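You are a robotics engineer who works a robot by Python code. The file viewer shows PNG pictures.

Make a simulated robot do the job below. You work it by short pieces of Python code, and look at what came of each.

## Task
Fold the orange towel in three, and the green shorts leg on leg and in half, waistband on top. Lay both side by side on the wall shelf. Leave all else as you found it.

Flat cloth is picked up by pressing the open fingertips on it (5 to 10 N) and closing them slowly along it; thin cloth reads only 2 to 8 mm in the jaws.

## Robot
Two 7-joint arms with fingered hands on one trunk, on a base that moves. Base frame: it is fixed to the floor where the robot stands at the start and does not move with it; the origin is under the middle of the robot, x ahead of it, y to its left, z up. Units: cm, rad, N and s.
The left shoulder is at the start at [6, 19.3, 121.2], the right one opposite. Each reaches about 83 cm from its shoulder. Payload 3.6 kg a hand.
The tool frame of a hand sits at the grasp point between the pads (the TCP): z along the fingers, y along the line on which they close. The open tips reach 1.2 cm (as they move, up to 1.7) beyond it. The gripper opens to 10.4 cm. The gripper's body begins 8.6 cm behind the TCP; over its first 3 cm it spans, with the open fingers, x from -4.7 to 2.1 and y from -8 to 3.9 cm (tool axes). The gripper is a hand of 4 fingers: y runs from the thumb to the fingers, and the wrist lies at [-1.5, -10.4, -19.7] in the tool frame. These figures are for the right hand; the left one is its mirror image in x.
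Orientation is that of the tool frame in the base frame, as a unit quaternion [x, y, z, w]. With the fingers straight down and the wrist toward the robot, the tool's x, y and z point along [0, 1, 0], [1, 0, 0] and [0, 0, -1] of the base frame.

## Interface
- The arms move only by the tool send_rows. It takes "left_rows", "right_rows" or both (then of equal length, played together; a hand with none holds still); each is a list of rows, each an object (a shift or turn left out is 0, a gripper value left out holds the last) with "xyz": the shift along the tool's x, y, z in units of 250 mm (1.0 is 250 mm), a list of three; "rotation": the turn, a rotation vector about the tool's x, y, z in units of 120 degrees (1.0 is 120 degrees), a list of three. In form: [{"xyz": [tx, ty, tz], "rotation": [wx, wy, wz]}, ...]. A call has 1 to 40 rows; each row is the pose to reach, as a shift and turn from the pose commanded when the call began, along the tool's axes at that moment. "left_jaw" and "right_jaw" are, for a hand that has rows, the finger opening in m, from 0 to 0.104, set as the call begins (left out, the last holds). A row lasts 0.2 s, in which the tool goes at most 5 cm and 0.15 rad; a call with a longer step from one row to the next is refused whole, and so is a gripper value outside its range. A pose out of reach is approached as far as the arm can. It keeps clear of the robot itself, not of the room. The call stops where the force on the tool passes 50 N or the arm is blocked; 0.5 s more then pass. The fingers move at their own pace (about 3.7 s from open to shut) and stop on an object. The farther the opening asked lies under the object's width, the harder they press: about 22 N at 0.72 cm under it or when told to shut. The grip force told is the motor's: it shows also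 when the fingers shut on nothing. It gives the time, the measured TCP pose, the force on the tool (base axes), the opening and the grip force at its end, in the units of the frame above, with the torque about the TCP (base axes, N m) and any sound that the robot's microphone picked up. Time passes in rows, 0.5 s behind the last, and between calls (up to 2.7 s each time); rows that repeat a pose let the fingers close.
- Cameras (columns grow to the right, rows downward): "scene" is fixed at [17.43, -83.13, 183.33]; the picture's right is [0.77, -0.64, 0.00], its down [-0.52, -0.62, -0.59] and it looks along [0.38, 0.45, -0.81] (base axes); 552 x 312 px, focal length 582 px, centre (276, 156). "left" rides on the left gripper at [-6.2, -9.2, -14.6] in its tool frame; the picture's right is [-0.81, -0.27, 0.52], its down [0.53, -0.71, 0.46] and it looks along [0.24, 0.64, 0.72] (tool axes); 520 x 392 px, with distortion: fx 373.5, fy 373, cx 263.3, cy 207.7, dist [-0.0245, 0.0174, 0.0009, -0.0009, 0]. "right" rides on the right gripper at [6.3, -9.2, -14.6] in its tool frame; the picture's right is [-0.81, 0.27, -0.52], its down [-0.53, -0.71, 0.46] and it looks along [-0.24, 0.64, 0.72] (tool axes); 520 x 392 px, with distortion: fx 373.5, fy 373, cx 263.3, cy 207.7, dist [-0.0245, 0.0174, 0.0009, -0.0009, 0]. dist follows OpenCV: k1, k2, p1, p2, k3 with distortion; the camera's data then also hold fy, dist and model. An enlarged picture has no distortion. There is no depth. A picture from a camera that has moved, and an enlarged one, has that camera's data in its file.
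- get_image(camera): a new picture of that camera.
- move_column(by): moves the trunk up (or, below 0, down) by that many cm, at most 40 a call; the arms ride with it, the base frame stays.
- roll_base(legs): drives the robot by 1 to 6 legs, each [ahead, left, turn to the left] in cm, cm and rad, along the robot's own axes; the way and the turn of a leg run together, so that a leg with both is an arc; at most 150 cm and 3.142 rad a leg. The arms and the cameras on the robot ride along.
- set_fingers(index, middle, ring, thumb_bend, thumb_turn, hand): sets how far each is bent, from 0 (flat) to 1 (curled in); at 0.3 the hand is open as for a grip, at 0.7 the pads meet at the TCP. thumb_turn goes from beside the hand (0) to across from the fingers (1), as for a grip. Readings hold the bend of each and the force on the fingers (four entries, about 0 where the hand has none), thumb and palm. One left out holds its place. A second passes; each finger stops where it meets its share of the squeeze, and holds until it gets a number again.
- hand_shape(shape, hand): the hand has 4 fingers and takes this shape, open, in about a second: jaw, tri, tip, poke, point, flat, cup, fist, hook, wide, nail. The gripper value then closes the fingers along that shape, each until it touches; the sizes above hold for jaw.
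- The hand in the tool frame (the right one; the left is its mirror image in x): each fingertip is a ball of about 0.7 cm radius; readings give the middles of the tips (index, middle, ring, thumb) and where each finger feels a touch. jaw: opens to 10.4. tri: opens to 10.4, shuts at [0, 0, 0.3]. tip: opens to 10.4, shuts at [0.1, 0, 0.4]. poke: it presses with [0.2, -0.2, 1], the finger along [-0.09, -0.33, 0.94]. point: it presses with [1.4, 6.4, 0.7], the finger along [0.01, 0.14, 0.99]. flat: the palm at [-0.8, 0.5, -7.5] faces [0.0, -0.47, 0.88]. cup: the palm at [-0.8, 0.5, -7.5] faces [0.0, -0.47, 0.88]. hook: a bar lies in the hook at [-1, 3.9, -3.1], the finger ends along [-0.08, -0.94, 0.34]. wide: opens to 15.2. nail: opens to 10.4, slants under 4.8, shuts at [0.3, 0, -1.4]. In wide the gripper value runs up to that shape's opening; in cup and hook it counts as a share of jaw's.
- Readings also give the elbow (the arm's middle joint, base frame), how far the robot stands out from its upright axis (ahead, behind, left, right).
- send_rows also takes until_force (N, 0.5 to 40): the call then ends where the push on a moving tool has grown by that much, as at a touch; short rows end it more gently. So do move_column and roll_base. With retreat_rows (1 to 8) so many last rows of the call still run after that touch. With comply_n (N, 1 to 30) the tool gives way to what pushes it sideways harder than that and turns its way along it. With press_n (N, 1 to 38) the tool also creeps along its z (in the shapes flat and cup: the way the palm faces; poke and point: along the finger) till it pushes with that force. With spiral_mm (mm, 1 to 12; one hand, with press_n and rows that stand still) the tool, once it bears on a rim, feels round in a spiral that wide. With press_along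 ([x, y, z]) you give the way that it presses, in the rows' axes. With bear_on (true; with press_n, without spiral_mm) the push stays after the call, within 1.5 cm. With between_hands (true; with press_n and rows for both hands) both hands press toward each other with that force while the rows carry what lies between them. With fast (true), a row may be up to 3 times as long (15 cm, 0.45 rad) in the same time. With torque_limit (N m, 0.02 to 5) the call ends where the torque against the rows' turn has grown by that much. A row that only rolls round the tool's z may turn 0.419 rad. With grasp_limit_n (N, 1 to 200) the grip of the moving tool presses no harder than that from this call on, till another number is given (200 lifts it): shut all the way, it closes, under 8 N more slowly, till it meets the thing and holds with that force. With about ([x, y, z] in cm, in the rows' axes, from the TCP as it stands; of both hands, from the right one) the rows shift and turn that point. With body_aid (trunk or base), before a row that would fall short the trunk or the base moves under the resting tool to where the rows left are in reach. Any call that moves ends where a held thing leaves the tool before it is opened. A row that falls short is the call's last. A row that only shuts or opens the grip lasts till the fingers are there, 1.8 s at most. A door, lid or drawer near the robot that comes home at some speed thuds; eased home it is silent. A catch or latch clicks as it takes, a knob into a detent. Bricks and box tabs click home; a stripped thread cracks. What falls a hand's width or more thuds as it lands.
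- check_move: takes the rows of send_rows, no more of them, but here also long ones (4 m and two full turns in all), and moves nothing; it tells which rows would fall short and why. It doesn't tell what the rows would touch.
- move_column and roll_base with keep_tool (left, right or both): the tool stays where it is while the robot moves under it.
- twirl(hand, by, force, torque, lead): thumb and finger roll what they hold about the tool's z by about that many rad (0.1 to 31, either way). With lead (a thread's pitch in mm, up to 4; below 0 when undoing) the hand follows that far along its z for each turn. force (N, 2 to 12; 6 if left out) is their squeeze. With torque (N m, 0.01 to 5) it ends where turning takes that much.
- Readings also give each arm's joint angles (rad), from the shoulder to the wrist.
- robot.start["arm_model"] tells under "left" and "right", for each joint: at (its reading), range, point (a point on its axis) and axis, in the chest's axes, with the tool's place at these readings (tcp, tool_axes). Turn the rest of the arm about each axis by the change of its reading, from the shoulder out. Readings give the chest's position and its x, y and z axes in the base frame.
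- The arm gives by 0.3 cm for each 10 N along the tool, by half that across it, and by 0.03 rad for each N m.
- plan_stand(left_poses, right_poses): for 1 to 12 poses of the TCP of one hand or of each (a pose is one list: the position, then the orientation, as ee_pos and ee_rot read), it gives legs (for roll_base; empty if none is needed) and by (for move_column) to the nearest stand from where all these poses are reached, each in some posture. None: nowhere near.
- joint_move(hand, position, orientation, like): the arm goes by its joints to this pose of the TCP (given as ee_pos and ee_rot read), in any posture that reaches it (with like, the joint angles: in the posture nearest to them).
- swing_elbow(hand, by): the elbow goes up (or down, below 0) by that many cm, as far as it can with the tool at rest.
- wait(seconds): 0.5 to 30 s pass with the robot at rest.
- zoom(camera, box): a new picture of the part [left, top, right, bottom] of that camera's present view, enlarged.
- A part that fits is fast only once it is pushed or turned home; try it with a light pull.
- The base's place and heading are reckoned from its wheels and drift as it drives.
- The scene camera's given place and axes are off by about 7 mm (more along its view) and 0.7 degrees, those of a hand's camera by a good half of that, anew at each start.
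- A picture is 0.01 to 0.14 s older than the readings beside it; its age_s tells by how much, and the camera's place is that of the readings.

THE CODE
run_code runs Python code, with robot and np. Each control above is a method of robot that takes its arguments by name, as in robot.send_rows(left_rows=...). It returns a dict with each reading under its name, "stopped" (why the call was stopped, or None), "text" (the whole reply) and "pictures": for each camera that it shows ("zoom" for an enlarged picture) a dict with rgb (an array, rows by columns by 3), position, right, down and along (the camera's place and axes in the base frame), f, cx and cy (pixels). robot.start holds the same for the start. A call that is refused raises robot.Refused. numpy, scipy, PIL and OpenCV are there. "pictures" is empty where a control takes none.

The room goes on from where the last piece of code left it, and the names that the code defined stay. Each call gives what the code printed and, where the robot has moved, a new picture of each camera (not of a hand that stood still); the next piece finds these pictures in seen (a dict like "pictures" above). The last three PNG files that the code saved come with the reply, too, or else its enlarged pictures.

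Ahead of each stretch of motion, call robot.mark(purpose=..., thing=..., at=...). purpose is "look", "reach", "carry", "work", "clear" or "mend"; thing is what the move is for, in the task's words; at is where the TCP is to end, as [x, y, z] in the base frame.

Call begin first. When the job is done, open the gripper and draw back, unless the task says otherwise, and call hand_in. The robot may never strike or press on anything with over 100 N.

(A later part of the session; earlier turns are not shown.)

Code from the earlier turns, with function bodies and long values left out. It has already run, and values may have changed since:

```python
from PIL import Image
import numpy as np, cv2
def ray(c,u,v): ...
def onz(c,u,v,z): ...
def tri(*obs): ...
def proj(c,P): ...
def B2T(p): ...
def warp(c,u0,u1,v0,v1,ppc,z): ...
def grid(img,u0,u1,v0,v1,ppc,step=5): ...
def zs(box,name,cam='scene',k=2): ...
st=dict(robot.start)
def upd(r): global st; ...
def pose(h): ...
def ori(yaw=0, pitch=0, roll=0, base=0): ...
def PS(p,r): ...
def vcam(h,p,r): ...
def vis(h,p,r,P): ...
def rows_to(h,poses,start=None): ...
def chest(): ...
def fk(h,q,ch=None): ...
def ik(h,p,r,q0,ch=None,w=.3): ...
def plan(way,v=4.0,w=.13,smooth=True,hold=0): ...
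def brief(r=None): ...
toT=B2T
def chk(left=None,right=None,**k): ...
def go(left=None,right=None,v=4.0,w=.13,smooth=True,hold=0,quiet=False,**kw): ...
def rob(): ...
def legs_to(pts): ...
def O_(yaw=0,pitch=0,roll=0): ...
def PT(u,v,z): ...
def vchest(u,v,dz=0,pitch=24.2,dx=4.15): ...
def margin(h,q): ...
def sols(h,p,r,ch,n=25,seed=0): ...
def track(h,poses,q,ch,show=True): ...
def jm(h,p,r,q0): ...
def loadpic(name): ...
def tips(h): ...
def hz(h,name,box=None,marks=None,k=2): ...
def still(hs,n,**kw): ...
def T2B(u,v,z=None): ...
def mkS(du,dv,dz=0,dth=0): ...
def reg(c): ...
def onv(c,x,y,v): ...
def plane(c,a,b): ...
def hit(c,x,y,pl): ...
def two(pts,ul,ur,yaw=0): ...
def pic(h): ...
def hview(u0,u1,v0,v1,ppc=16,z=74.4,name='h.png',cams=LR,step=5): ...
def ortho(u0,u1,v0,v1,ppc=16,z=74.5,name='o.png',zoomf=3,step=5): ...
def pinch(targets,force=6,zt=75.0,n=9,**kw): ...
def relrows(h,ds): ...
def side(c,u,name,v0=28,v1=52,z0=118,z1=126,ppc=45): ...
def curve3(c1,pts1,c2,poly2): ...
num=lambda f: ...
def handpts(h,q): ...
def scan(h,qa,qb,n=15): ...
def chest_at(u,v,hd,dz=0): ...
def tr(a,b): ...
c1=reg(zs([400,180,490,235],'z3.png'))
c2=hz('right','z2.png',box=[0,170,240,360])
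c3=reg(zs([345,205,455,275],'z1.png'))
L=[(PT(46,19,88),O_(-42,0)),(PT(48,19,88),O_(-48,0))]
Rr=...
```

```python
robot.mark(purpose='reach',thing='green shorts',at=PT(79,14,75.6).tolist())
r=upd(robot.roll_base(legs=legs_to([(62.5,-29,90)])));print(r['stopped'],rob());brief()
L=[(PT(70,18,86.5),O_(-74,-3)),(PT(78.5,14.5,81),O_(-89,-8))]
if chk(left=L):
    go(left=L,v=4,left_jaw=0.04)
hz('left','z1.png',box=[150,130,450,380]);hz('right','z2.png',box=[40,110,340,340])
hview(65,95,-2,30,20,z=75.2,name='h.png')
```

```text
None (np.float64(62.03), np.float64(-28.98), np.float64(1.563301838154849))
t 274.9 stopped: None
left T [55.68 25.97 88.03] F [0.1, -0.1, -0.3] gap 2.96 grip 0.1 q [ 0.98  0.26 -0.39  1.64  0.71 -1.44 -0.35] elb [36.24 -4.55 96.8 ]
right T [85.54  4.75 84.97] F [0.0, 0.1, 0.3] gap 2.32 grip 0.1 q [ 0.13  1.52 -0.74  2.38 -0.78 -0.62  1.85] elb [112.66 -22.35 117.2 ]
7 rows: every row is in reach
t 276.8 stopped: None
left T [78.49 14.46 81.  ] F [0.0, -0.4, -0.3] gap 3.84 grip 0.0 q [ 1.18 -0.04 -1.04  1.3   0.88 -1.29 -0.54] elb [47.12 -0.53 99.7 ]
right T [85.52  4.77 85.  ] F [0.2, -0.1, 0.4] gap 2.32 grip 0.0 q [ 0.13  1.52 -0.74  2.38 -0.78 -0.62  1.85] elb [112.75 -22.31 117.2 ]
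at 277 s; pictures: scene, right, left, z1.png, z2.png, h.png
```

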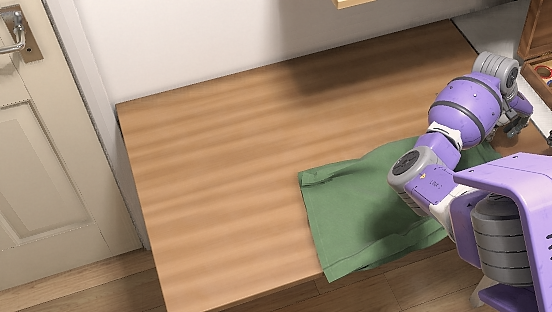

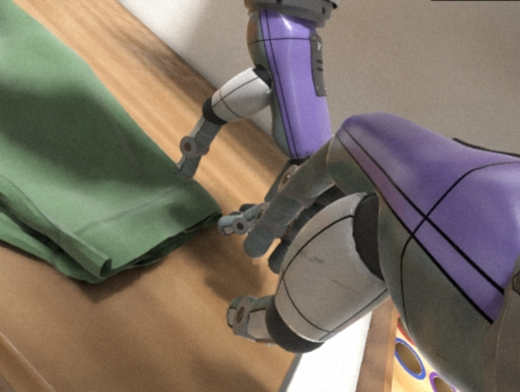

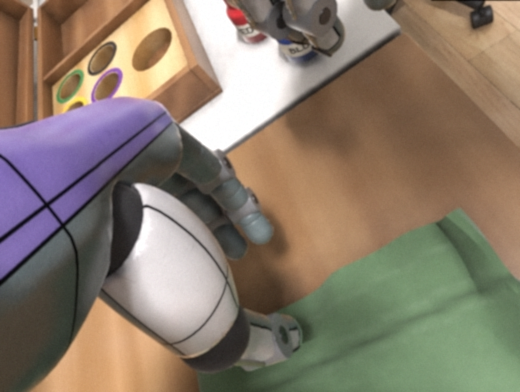

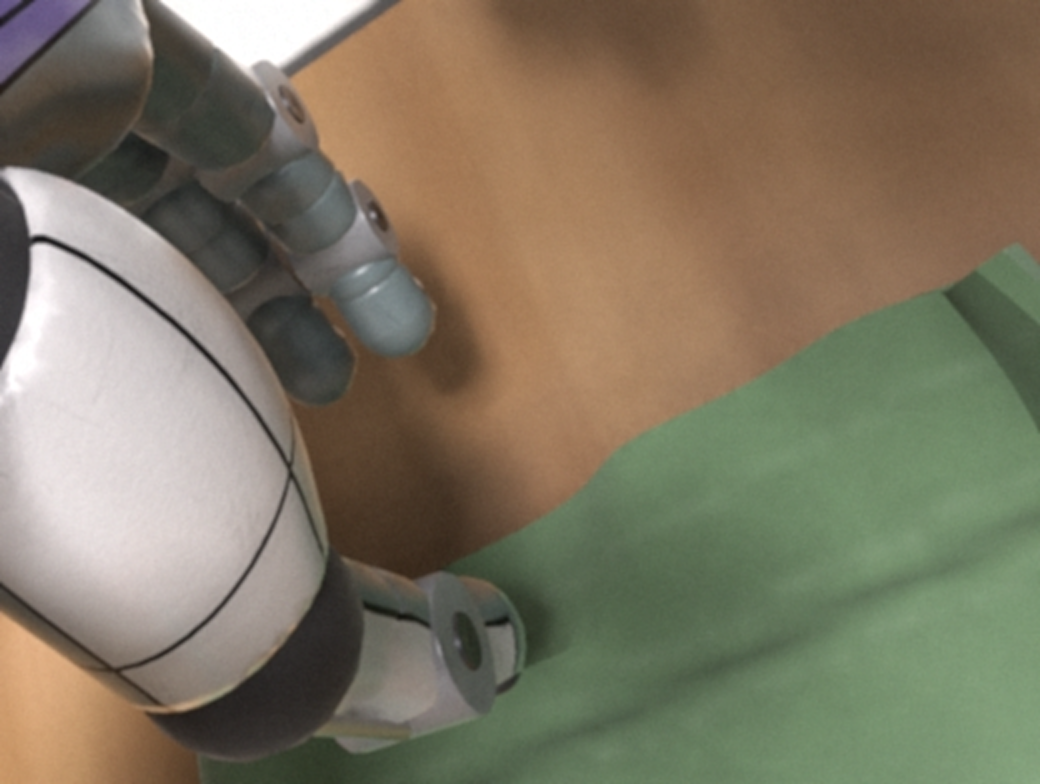

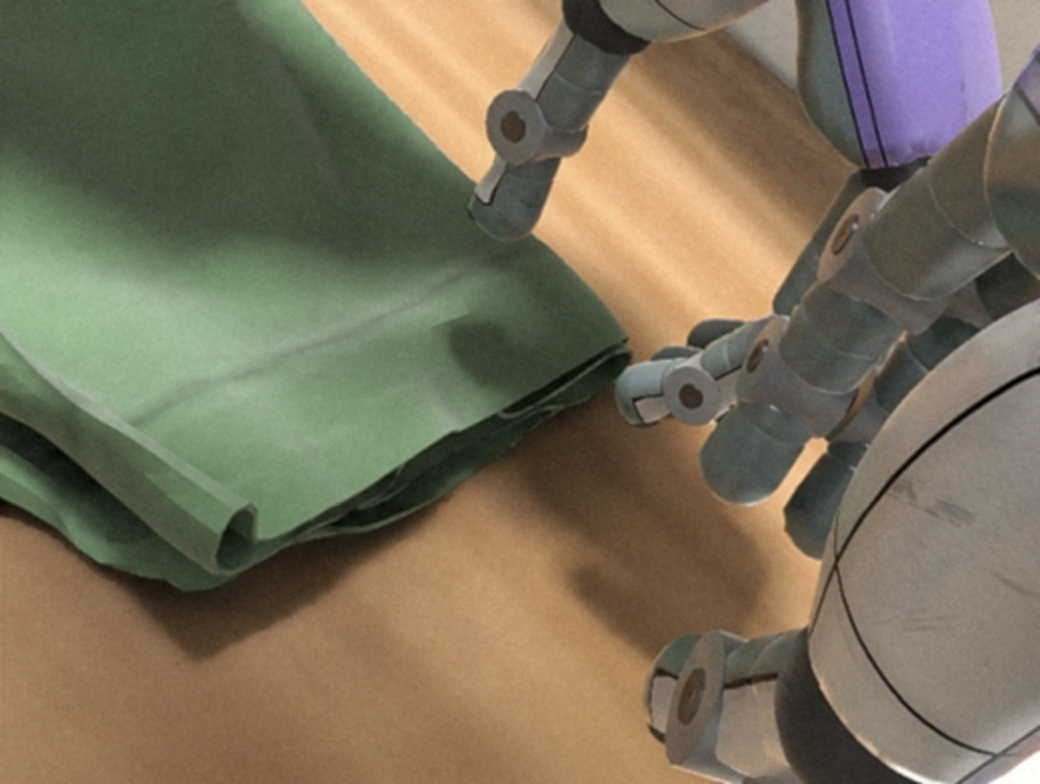

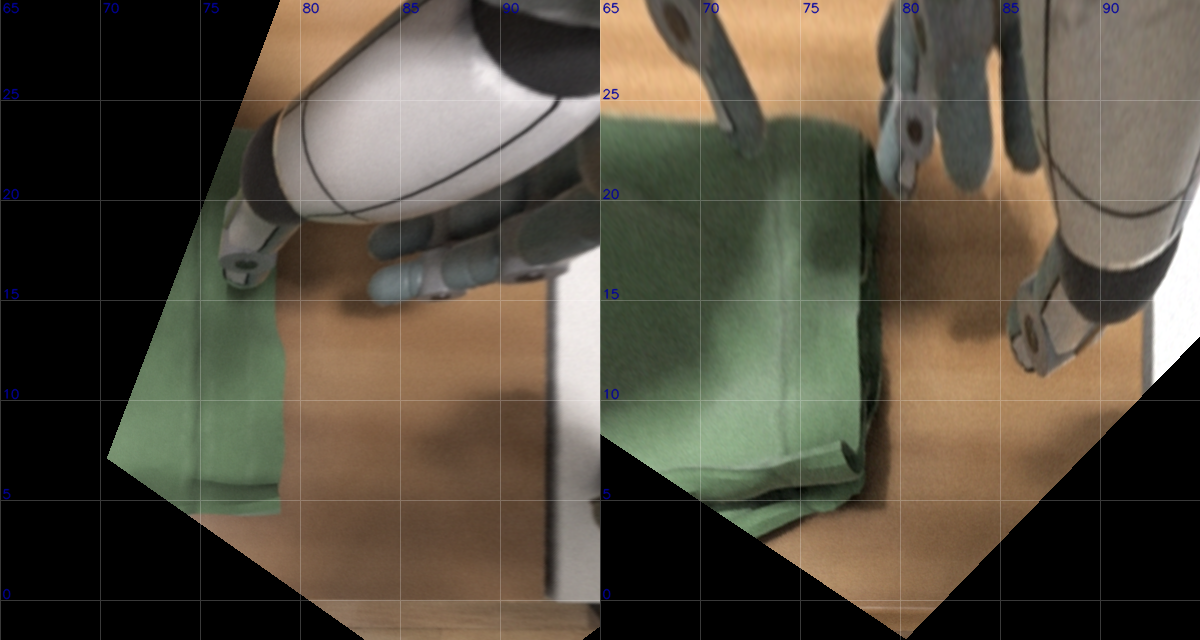

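```python
o=O_(-89,-11)
r=go(left=[(PT(77.5,13.4,77.6),o)],v=2,left_jaw=0.035,quiet=True)
r=go(left=[(PT(77.4,13.3,75.0),o)],v=1.0,until_force=4,quiet=True)
r=still(['left'],5,press_n=6);brief(r);print(tips('left'));print({k:v for k,v in st.items() if k.startswith('left') and ('touch' in k or 'force' in k)})
hz('right','z2.png',box=[70,170,270,320])
```

```text
t 280.4 stopped: None
left T [77.47 13.37 75.62] F [1.2, 0.5, 6.4] gap 3.4 grip 0.0 q [ 1.16 -0.03 -1.15  1.2   0.89 -1.18 -0.56] elb [46.82 -1.17 99.  ]
right T [85.52  4.72 84.99] F [0.0, 0.0, 0.4] gap 2.32 grip 0.1 q [ 0.13  1.52 -0.74  2.38 -0.78 -0.62  1.85] elb [112.75 -22.31 117.2 ]
[[79.74 12.78 74.81]
 [79.77 14.5  74.77]
 [79.88 16.13 75.17]
 [74.93 13.36 75.8 ]]
{'left_wrist_force': [1.2, 0.5, 6.4], 'left_grasp_force': 0.0, 'left_finger forces': [6.6, 0.1, 0.1, 0.0, 0.0, 0.0], 'left_mean force': [1.11, 0.29, 4.49], 'left_touch': [[-1.0, 2.55, 1.12], None, None, None]}
at 281 s; pictures: scene, left, z2.png
```

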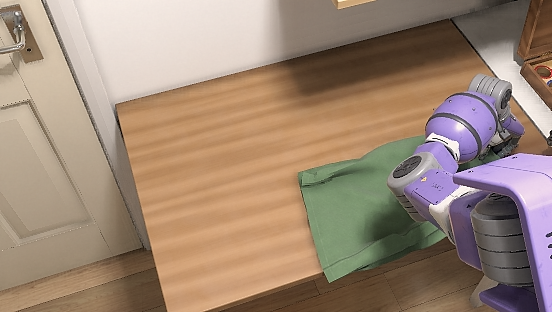

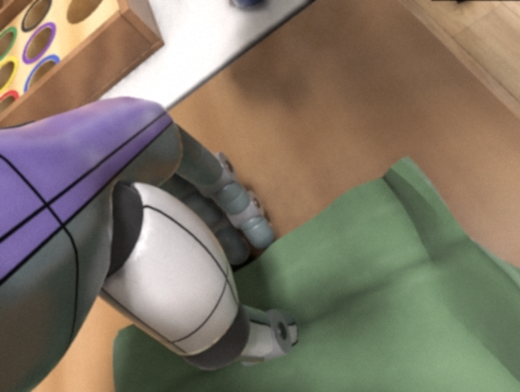

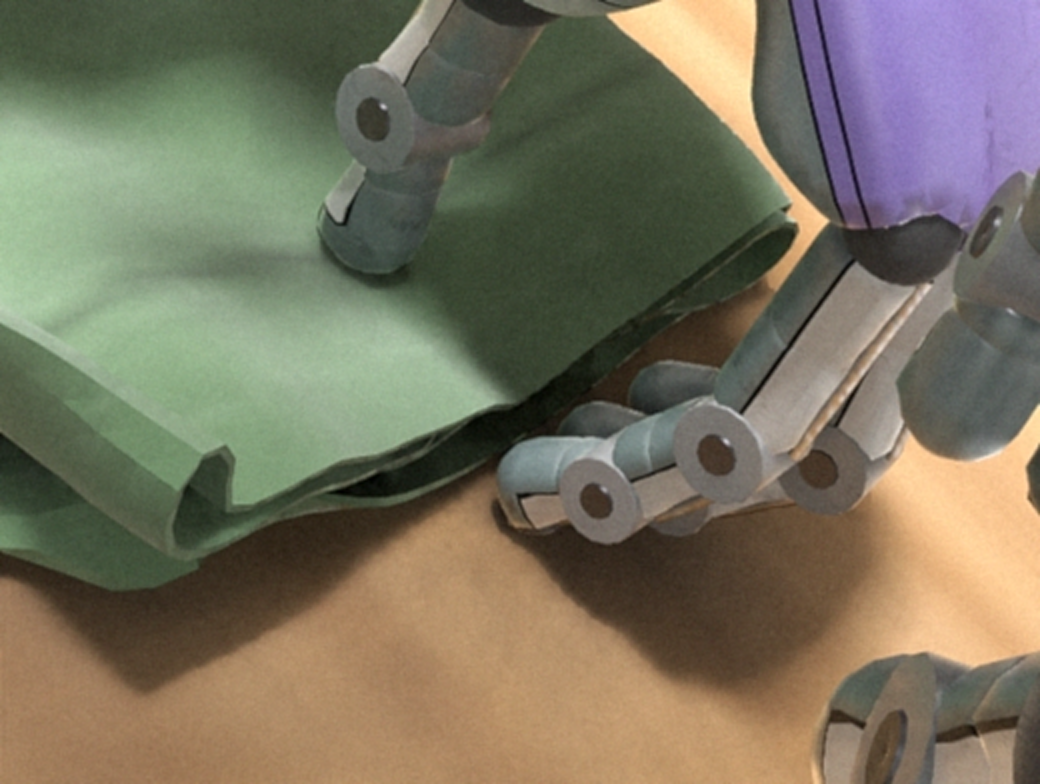

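```python
p,_=pose('left');o=O_(-89,-5)
rows=rows_to('left',[(p,o)]*4)
r=upd(robot.send_rows(left_rows=rows,press_n=6));print(tips('left'),st['left_finger forces'])
r=still(['left'],9,press_n=6,left_jaw=0);brief(r);print(tips('left'),st['left_finger forces'])
hz('right','z2.png',box=[70,170,270,320]);hz('left','z1.png',box=[170,200,400,380])
```

```text
[[79.94 12.76 74.86]
 [79.82 14.46 74.79]
 [79.89 16.09 75.22]
 [74.82 13.23 75.3 ]] [3.3, 0.3, 0.0, 0.0, 0.0, 0.1]
t 285.3 stopped: None
left T [77.42 13.33 75.54] F [-0.7, -1.1, 6.0] gap 0.0 grip 22.1 q [ 1.12  0.02 -1.12  1.25  0.92 -1.12 -0.61] elb [45.2  -1.98 98.11]
right T [85.51  4.72 85.01] F [-0.1, 0.0, 0.4] gap 2.32 grip 0.1 q [ 0.13  1.52 -0.74  2.38 -0.78 -0.62  1.85] elb [112.75 -22.31 117.2 ]
[[77.51 12.82 75.14]
 [77.36 14.17 75.13]
 [77.33 16.06 75.48]
 [75.68 13.26 75.39]] [0.0, 0.0, 0.1, 0.0, 0.1, 0.1]
at 285 s; pictures: scene, left, z2.png, z1.png
```

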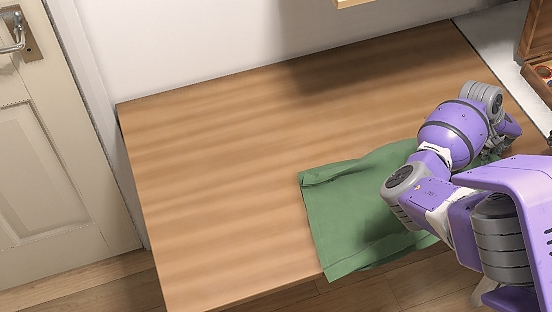

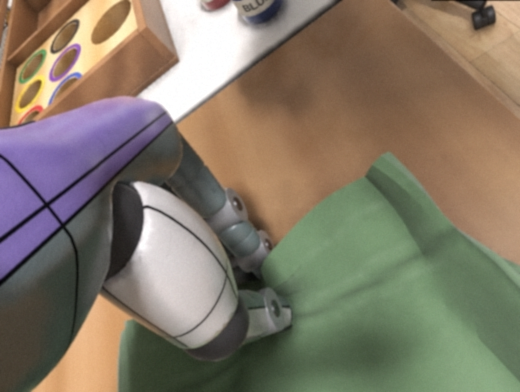

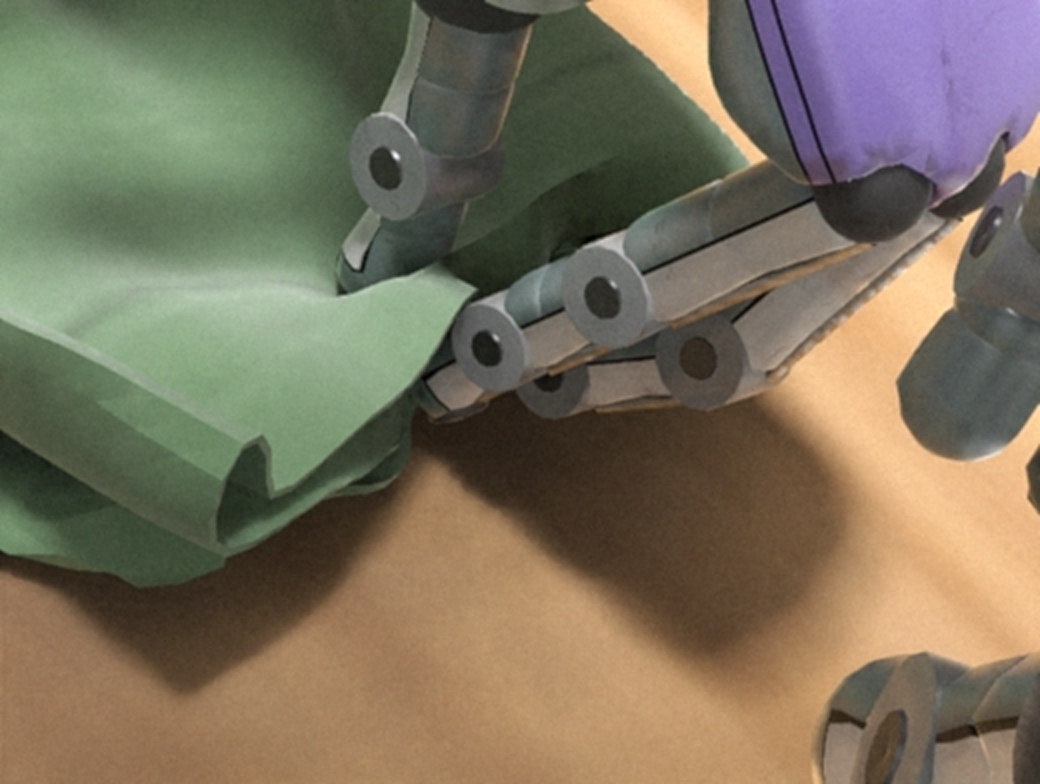

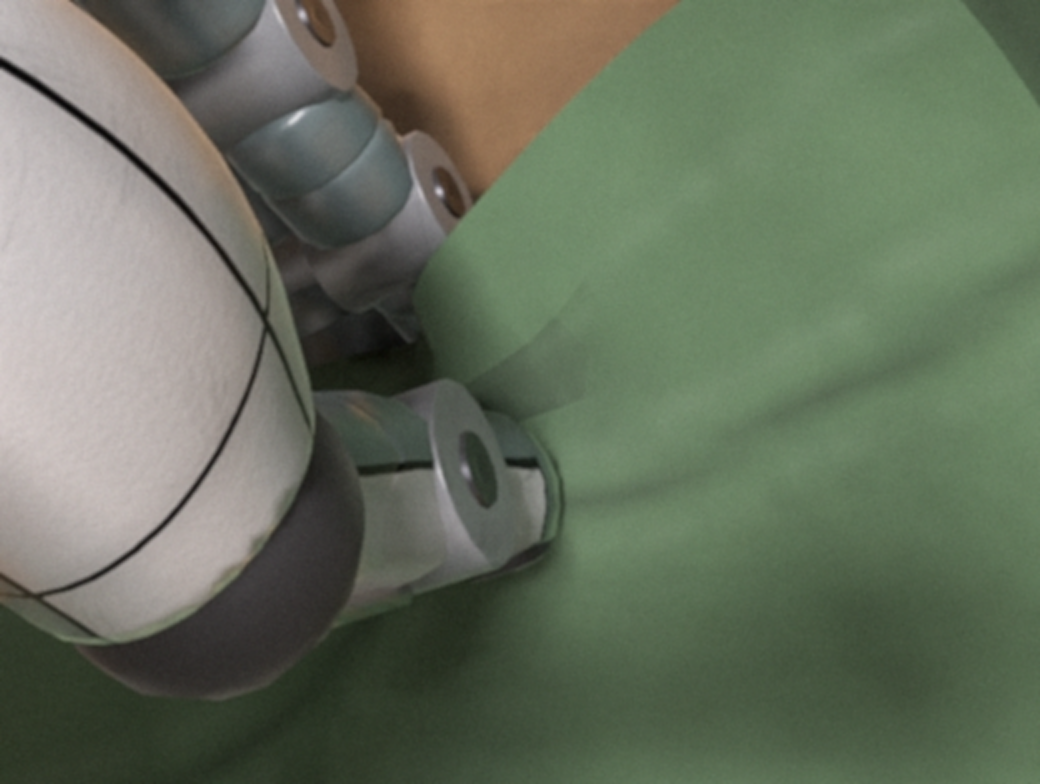

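```python
robot.mark(purpose='work',thing='green shorts',at=PT(35,13.5,78).tolist())
go(left=[(PT(77,13.3,78),O_(-89,-5)),(PT(74.5,13.3,83),O_(-89,-2))],v=1.6)
hz('right','z2.png',box=[20,60,300,330]);hz('left','z1.png',box=[170,150,480,385])
```

```text
t 286.9 stopped: None
left T [74.39 13.27 82.68] F [-0.1, -0.1, -1.5] gap 0.0 grip 21.8 q [ 1.13  0.16 -1.03  1.55  0.99 -1.24 -0.52] elb [40.69 -1.31 98.7 ]
right T [85.51  4.75 85.  ] F [-0.2, -0.1, 0.4] gap 2.32 grip 0.0 q [ 0.13  1.52 -0.74  2.38 -0.78 -0.62  1.85] elb [112.75 -22.31 117.2 ]
at 287 s; pictures: scene, left, z2.png, z1.png
```

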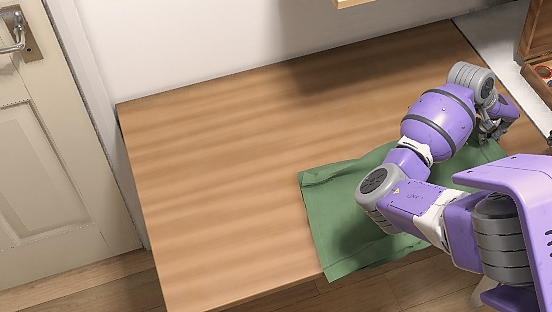

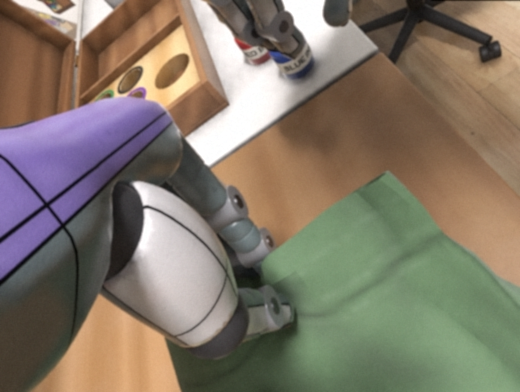

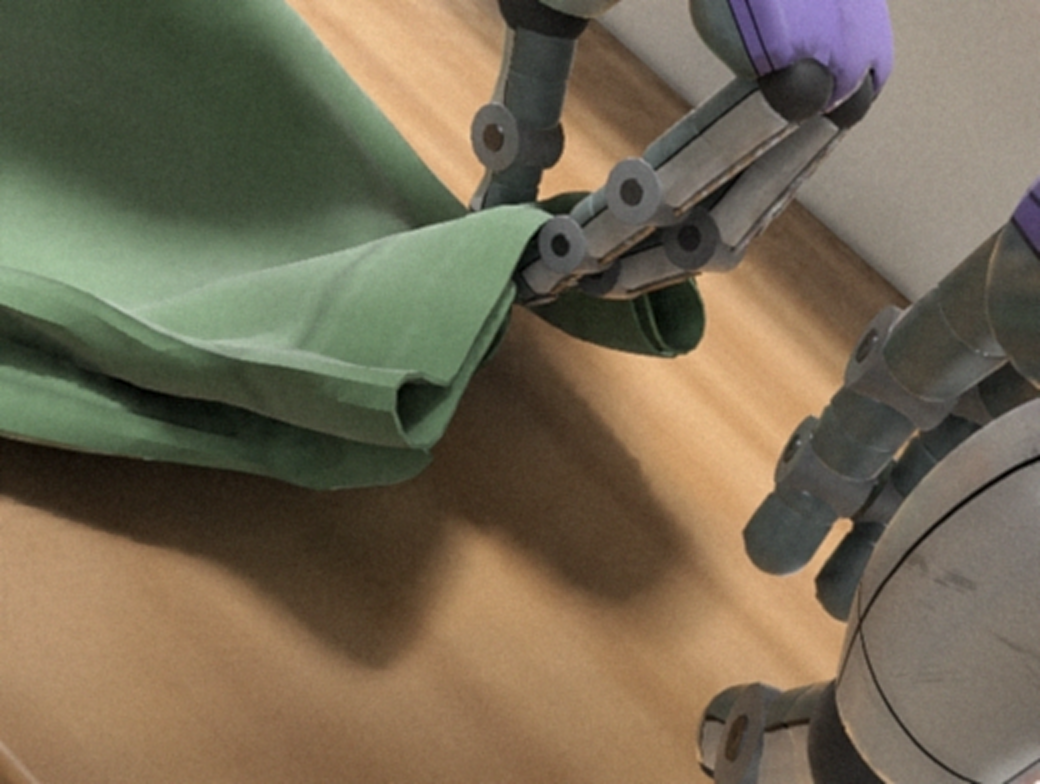

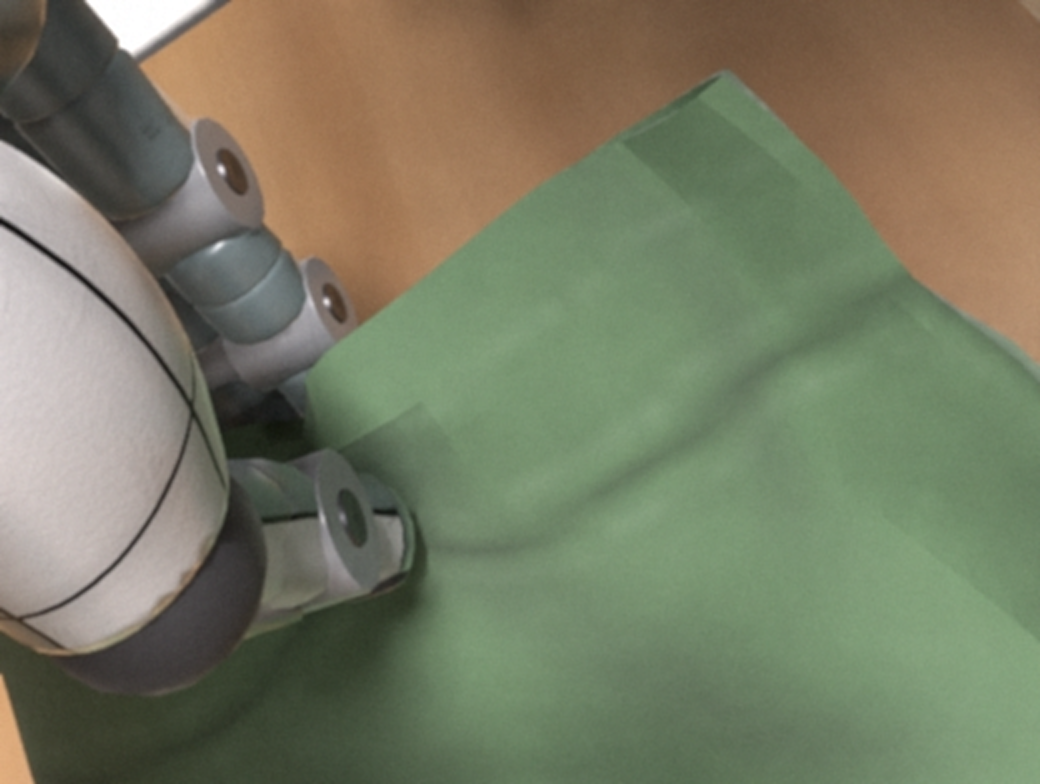

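```python
L=[(PT(67,13.4,90),O_(-89,4)),(PT(56,13.6,93.5),O_(-89,12)),(PT(46,13.9,91),O_(-88,19)),(PT(40,14.1,86.5),O_(-88,23))]
if chk(left=L):
    go(left=L,v=2.2)
zs([270,130,470,290],'z1.png');hz('left','z2.png',box=[120,60,520,390])
```

```text
10 rows: every row is in reach
t 291.3 stopped: None
left T [40.02 14.12 86.7 ] F [0.5, 0.2, -0.5] gap 0.0 grip 21.8 q [ 0.73  0.86 -0.32  1.51  1.93 -1.41 -1.45] elb [ 20.12 -13.73 102.1 ]
right T [85.5   4.75 84.99] F [-0.2, 0.0, 0.4] gap 2.32 grip 0.0 q [ 0.13  1.52 -0.74  2.38 -0.78 -0.62  1.85] elb [112.75 -22.31 117.2 ]
at 292 s; pictures: scene, left, z1.png, z2.png
```

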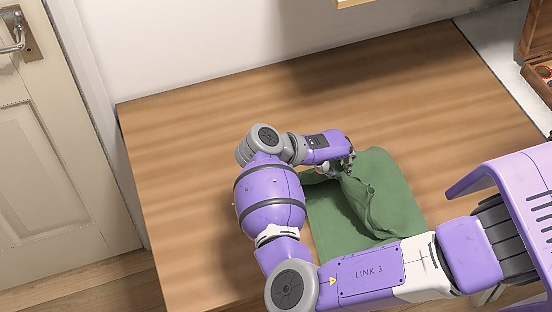

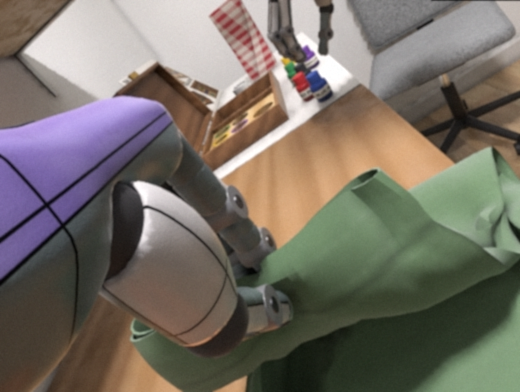

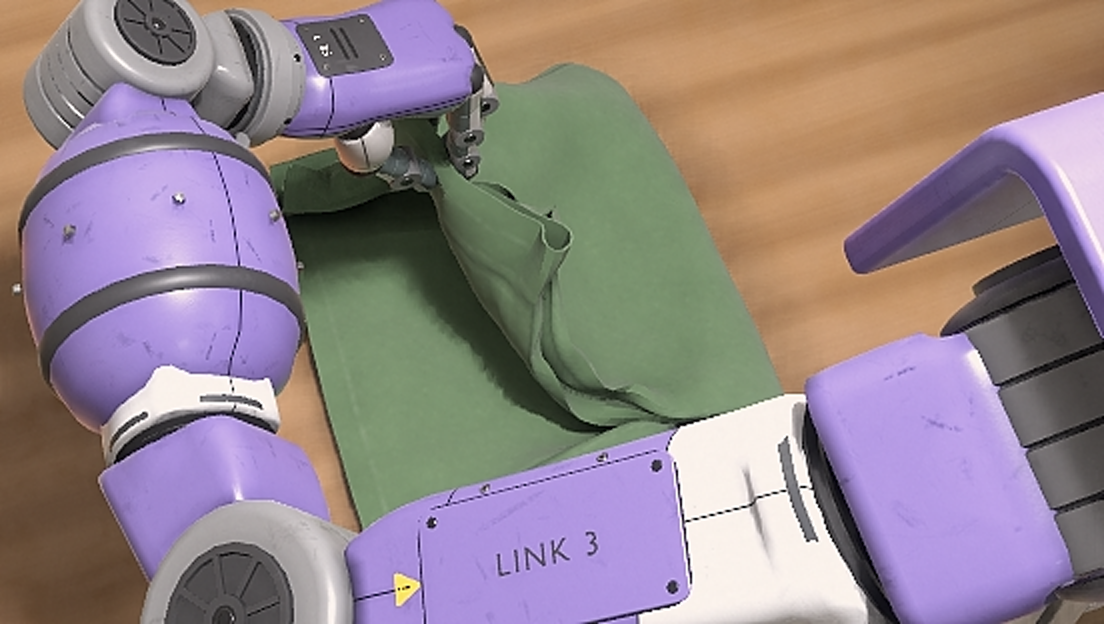

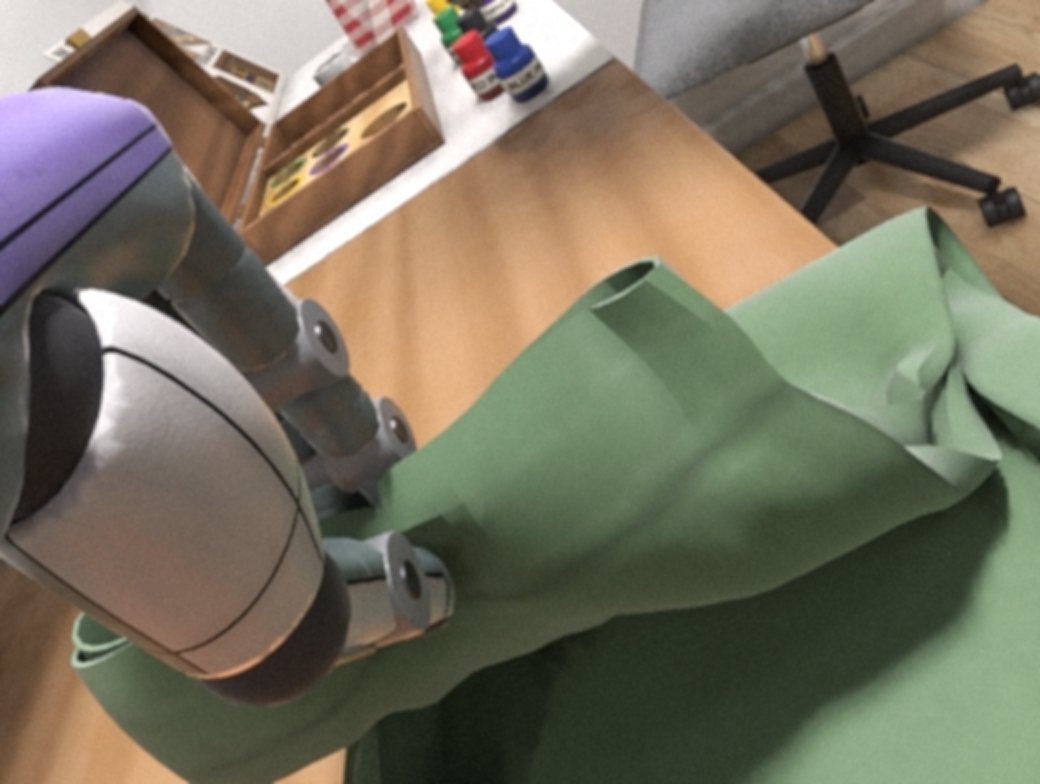

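```python
ortho(25,70,-10,32,16,z=75.5,name='o.png',zoomf=4)
Image.fromarray(cv2.resize(pic('right')['rgb'],None,fx=2,fy=2)).save('right.png')
print(tips('left'))
```

```text
[[40.32 13.54 86.33]
 [40.33 14.95 86.24]
 [39.92 16.86 86.62]
 [38.61 14.1  85.89]]
at 292 s; pictures: o.png, right.png
```

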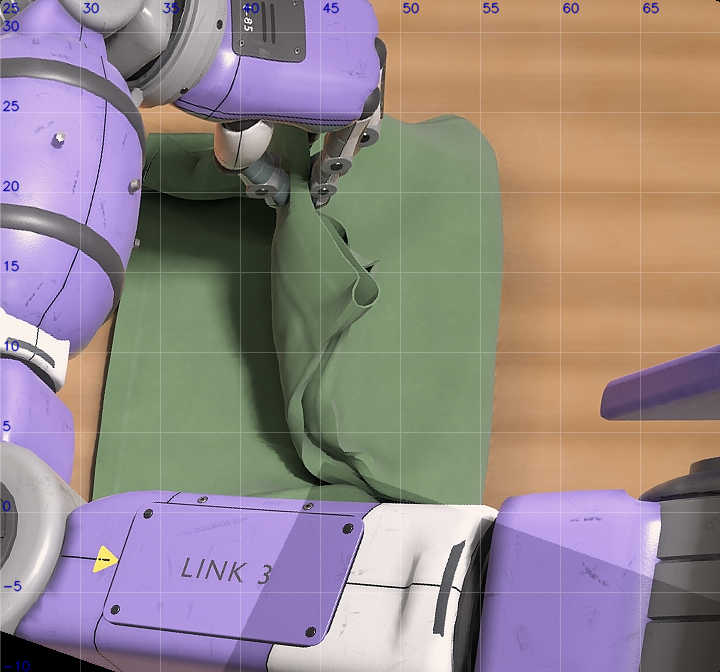

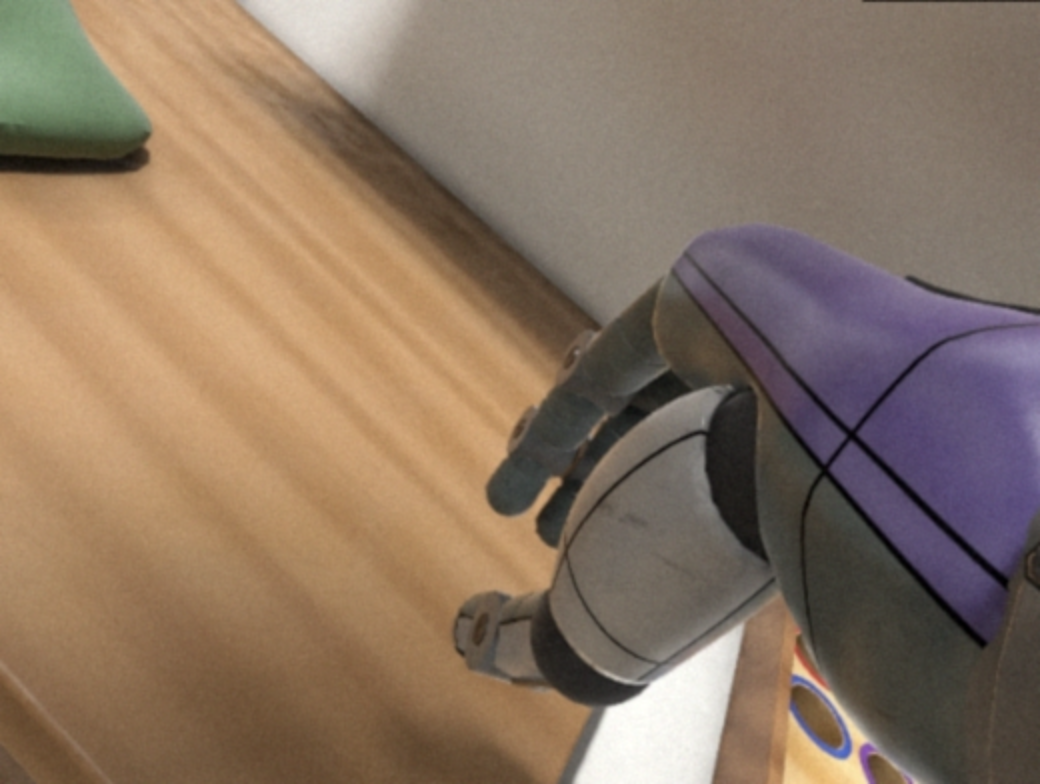

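```python
for P in (42,36,30):
    L=[(PT(37,14.2,82.5),O_(-87,(23+P)/2)),(PT(35,14.3,78.3),O_(-86,P))]
    if chk(left=L):break
print(P)
track('left',L,np.array(st['left_joint angles']),chest())
```

```text
3 rows: every row is in reach
42
   [37.  14.2 82.5] e0.0 [ 0.73  0.77 -0.28  1.17  2.03 -1.54 -1.74] m0.47 elb [ 22. -13. 100.]
   [35.  14.3 78.3] e0.0 [ 0.91  0.63 -0.31  0.61  2.04 -1.77 -2.07] m0.24 elb [ 25.  -8. 100.]
at 292 s; pictures: scene
```

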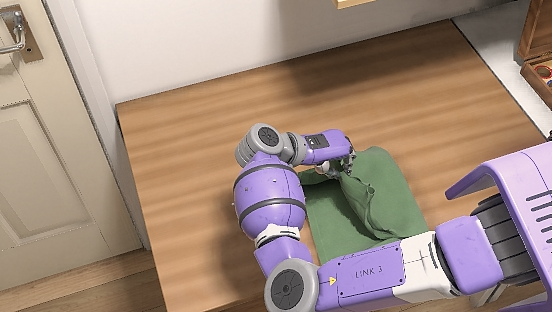

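```python
L=[(PT(36.8,14.2,82.5),O_(-87,32)),(PT(34.8,14.3,78.3),O_(-86,38))]
go(left=L,v=1.4,w=.08)
zs([270,130,470,290],'z1.png');hz('left','z2.png',box=[120,60,520,390])
ortho(25,70,-10,32,16,z=76,name='o.png',zoomf=4)
```

```text
t 293.7 stopped: None
left T [34.88 14.28 78.26] F [0.9, 0.5, 0.6] gap 0.0 grip 21.6 q [ 0.84  0.67 -0.3   0.76  2.03 -1.69 -1.99] elb [24.48 -9.97 99.7 ]
right T [85.52  4.74 84.99] F [-0.1, 0.0, 0.5] gap 2.32 grip 0.1 q [ 0.13  1.52 -0.74  2.38 -0.78 -0.62  1.85] elb [112.75 -22.31 117.2 ]
at 294 s; pictures: scene, left, z1.png, z2.png, o.png
```

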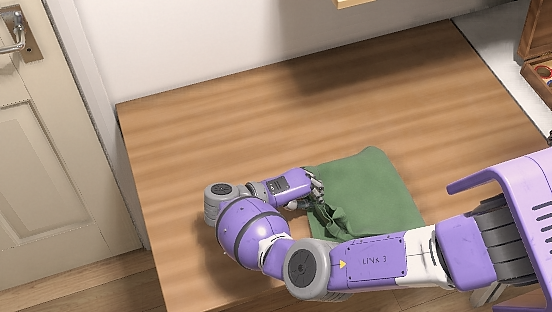

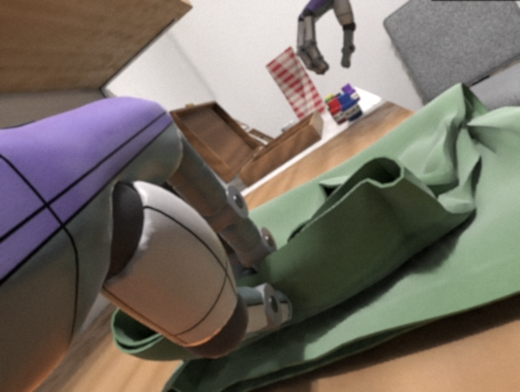

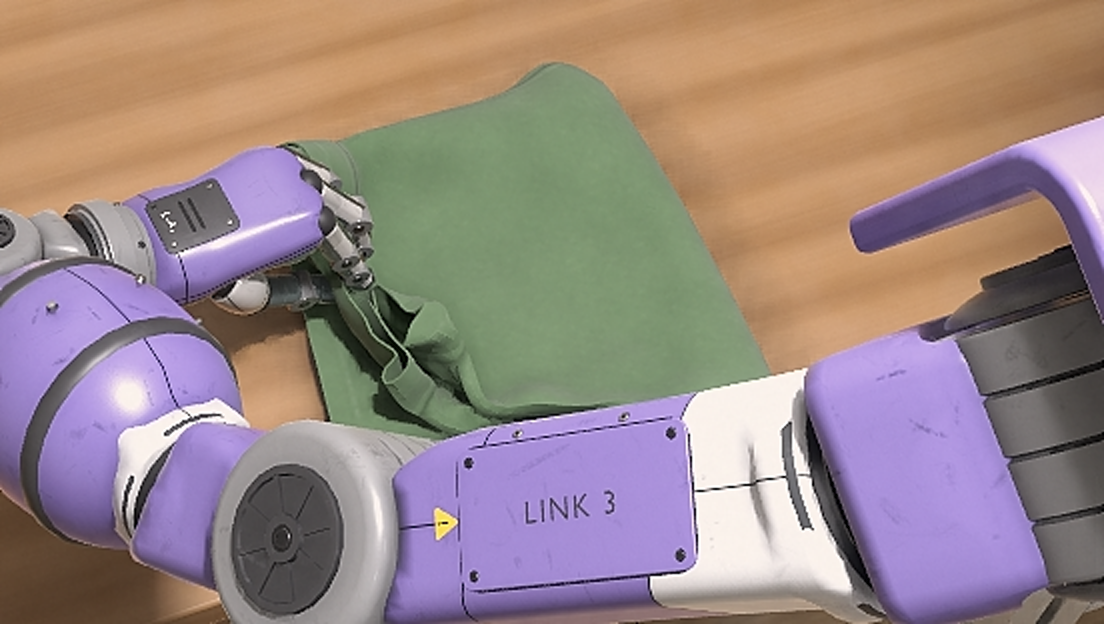

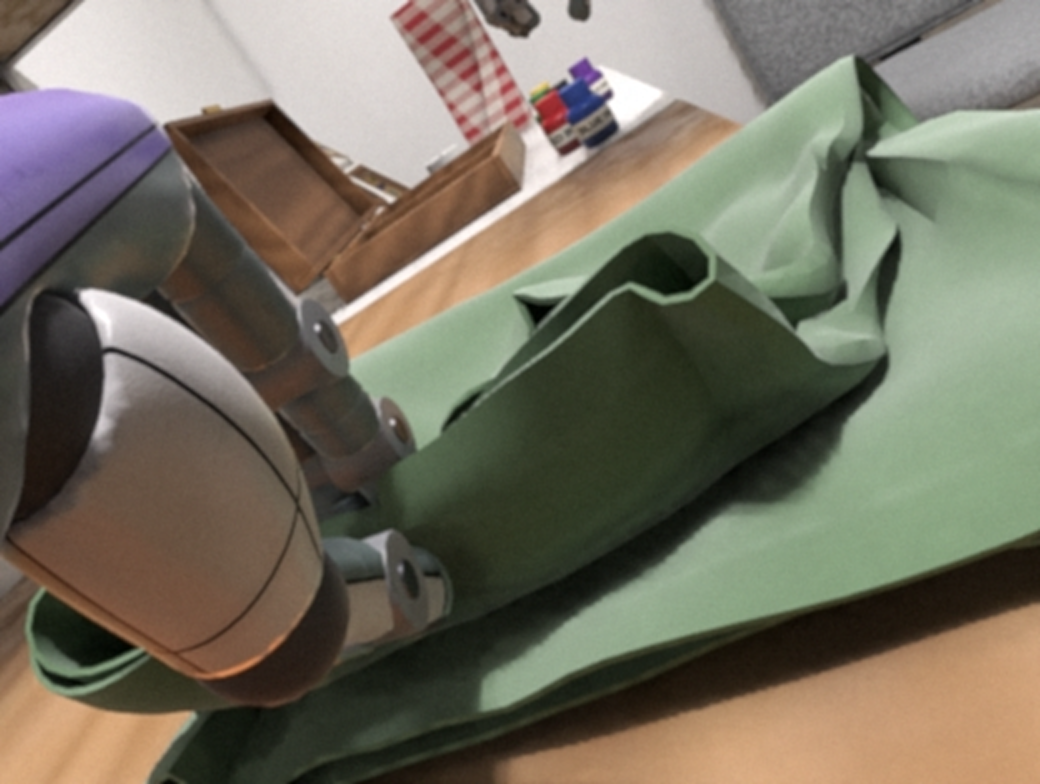

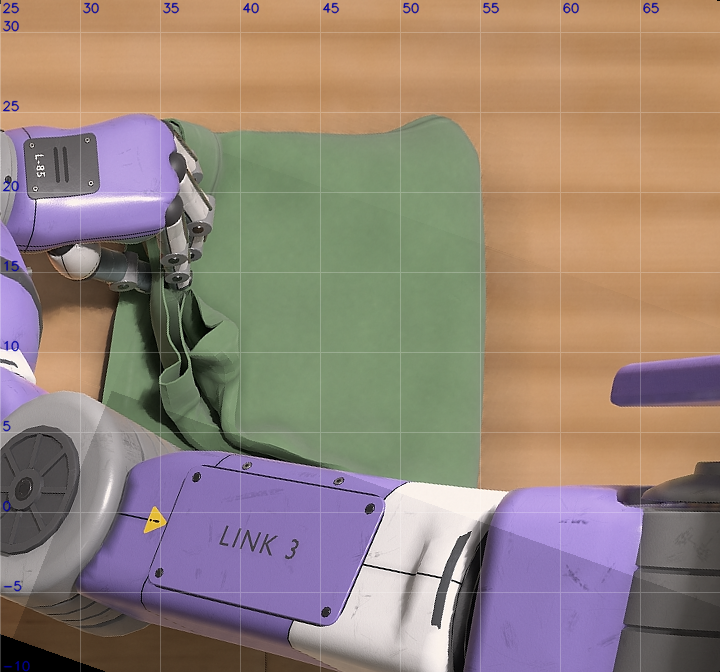

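```python
robot.mark(purpose='clear',thing='green shorts',at=PT(31,13,82).tolist())
r=go(left=[(PT(34.6,14.3,78.2),O_(-86,34))],hold=4,left_jaw=0.03,quiet=True)
L=[(PT(32.5,13.8,77.6),O_(-86,24)),(PT(30,13.3,77.3),O_(-85,16)),(PT(29.5,12.5,80),O_(-83,14)),(PT(32,11,84),O_(-80,14))]
if chk(left=L):go(left=L,v=1.3,w=.09)
zs([270,130,470,290],'z1.png');hz('left','z2.png',box=[120,60,520,390])
```

```text
5 rows: every row is in reach
t 297.5 stopped: None
left T [32.09 10.93 83.96] F [0.0, 0.3, 0.1] gap 3.04 grip 0.0 q [ 0.5   1.06 -0.23  1.57  1.94 -1.27 -1.48] elb [ 16.29 -18.65 105.5 ]
right T [85.52  4.74 84.98] F [-0.1, 0.1, 0.5] gap 2.32 grip 0.1 q [ 0.13  1.52 -0.74  2.38 -0.78 -0.62  1.85] elb [112.75 -22.31 117.2 ]
at 297 s; pictures: scene, left, z1.png, z2.png
```

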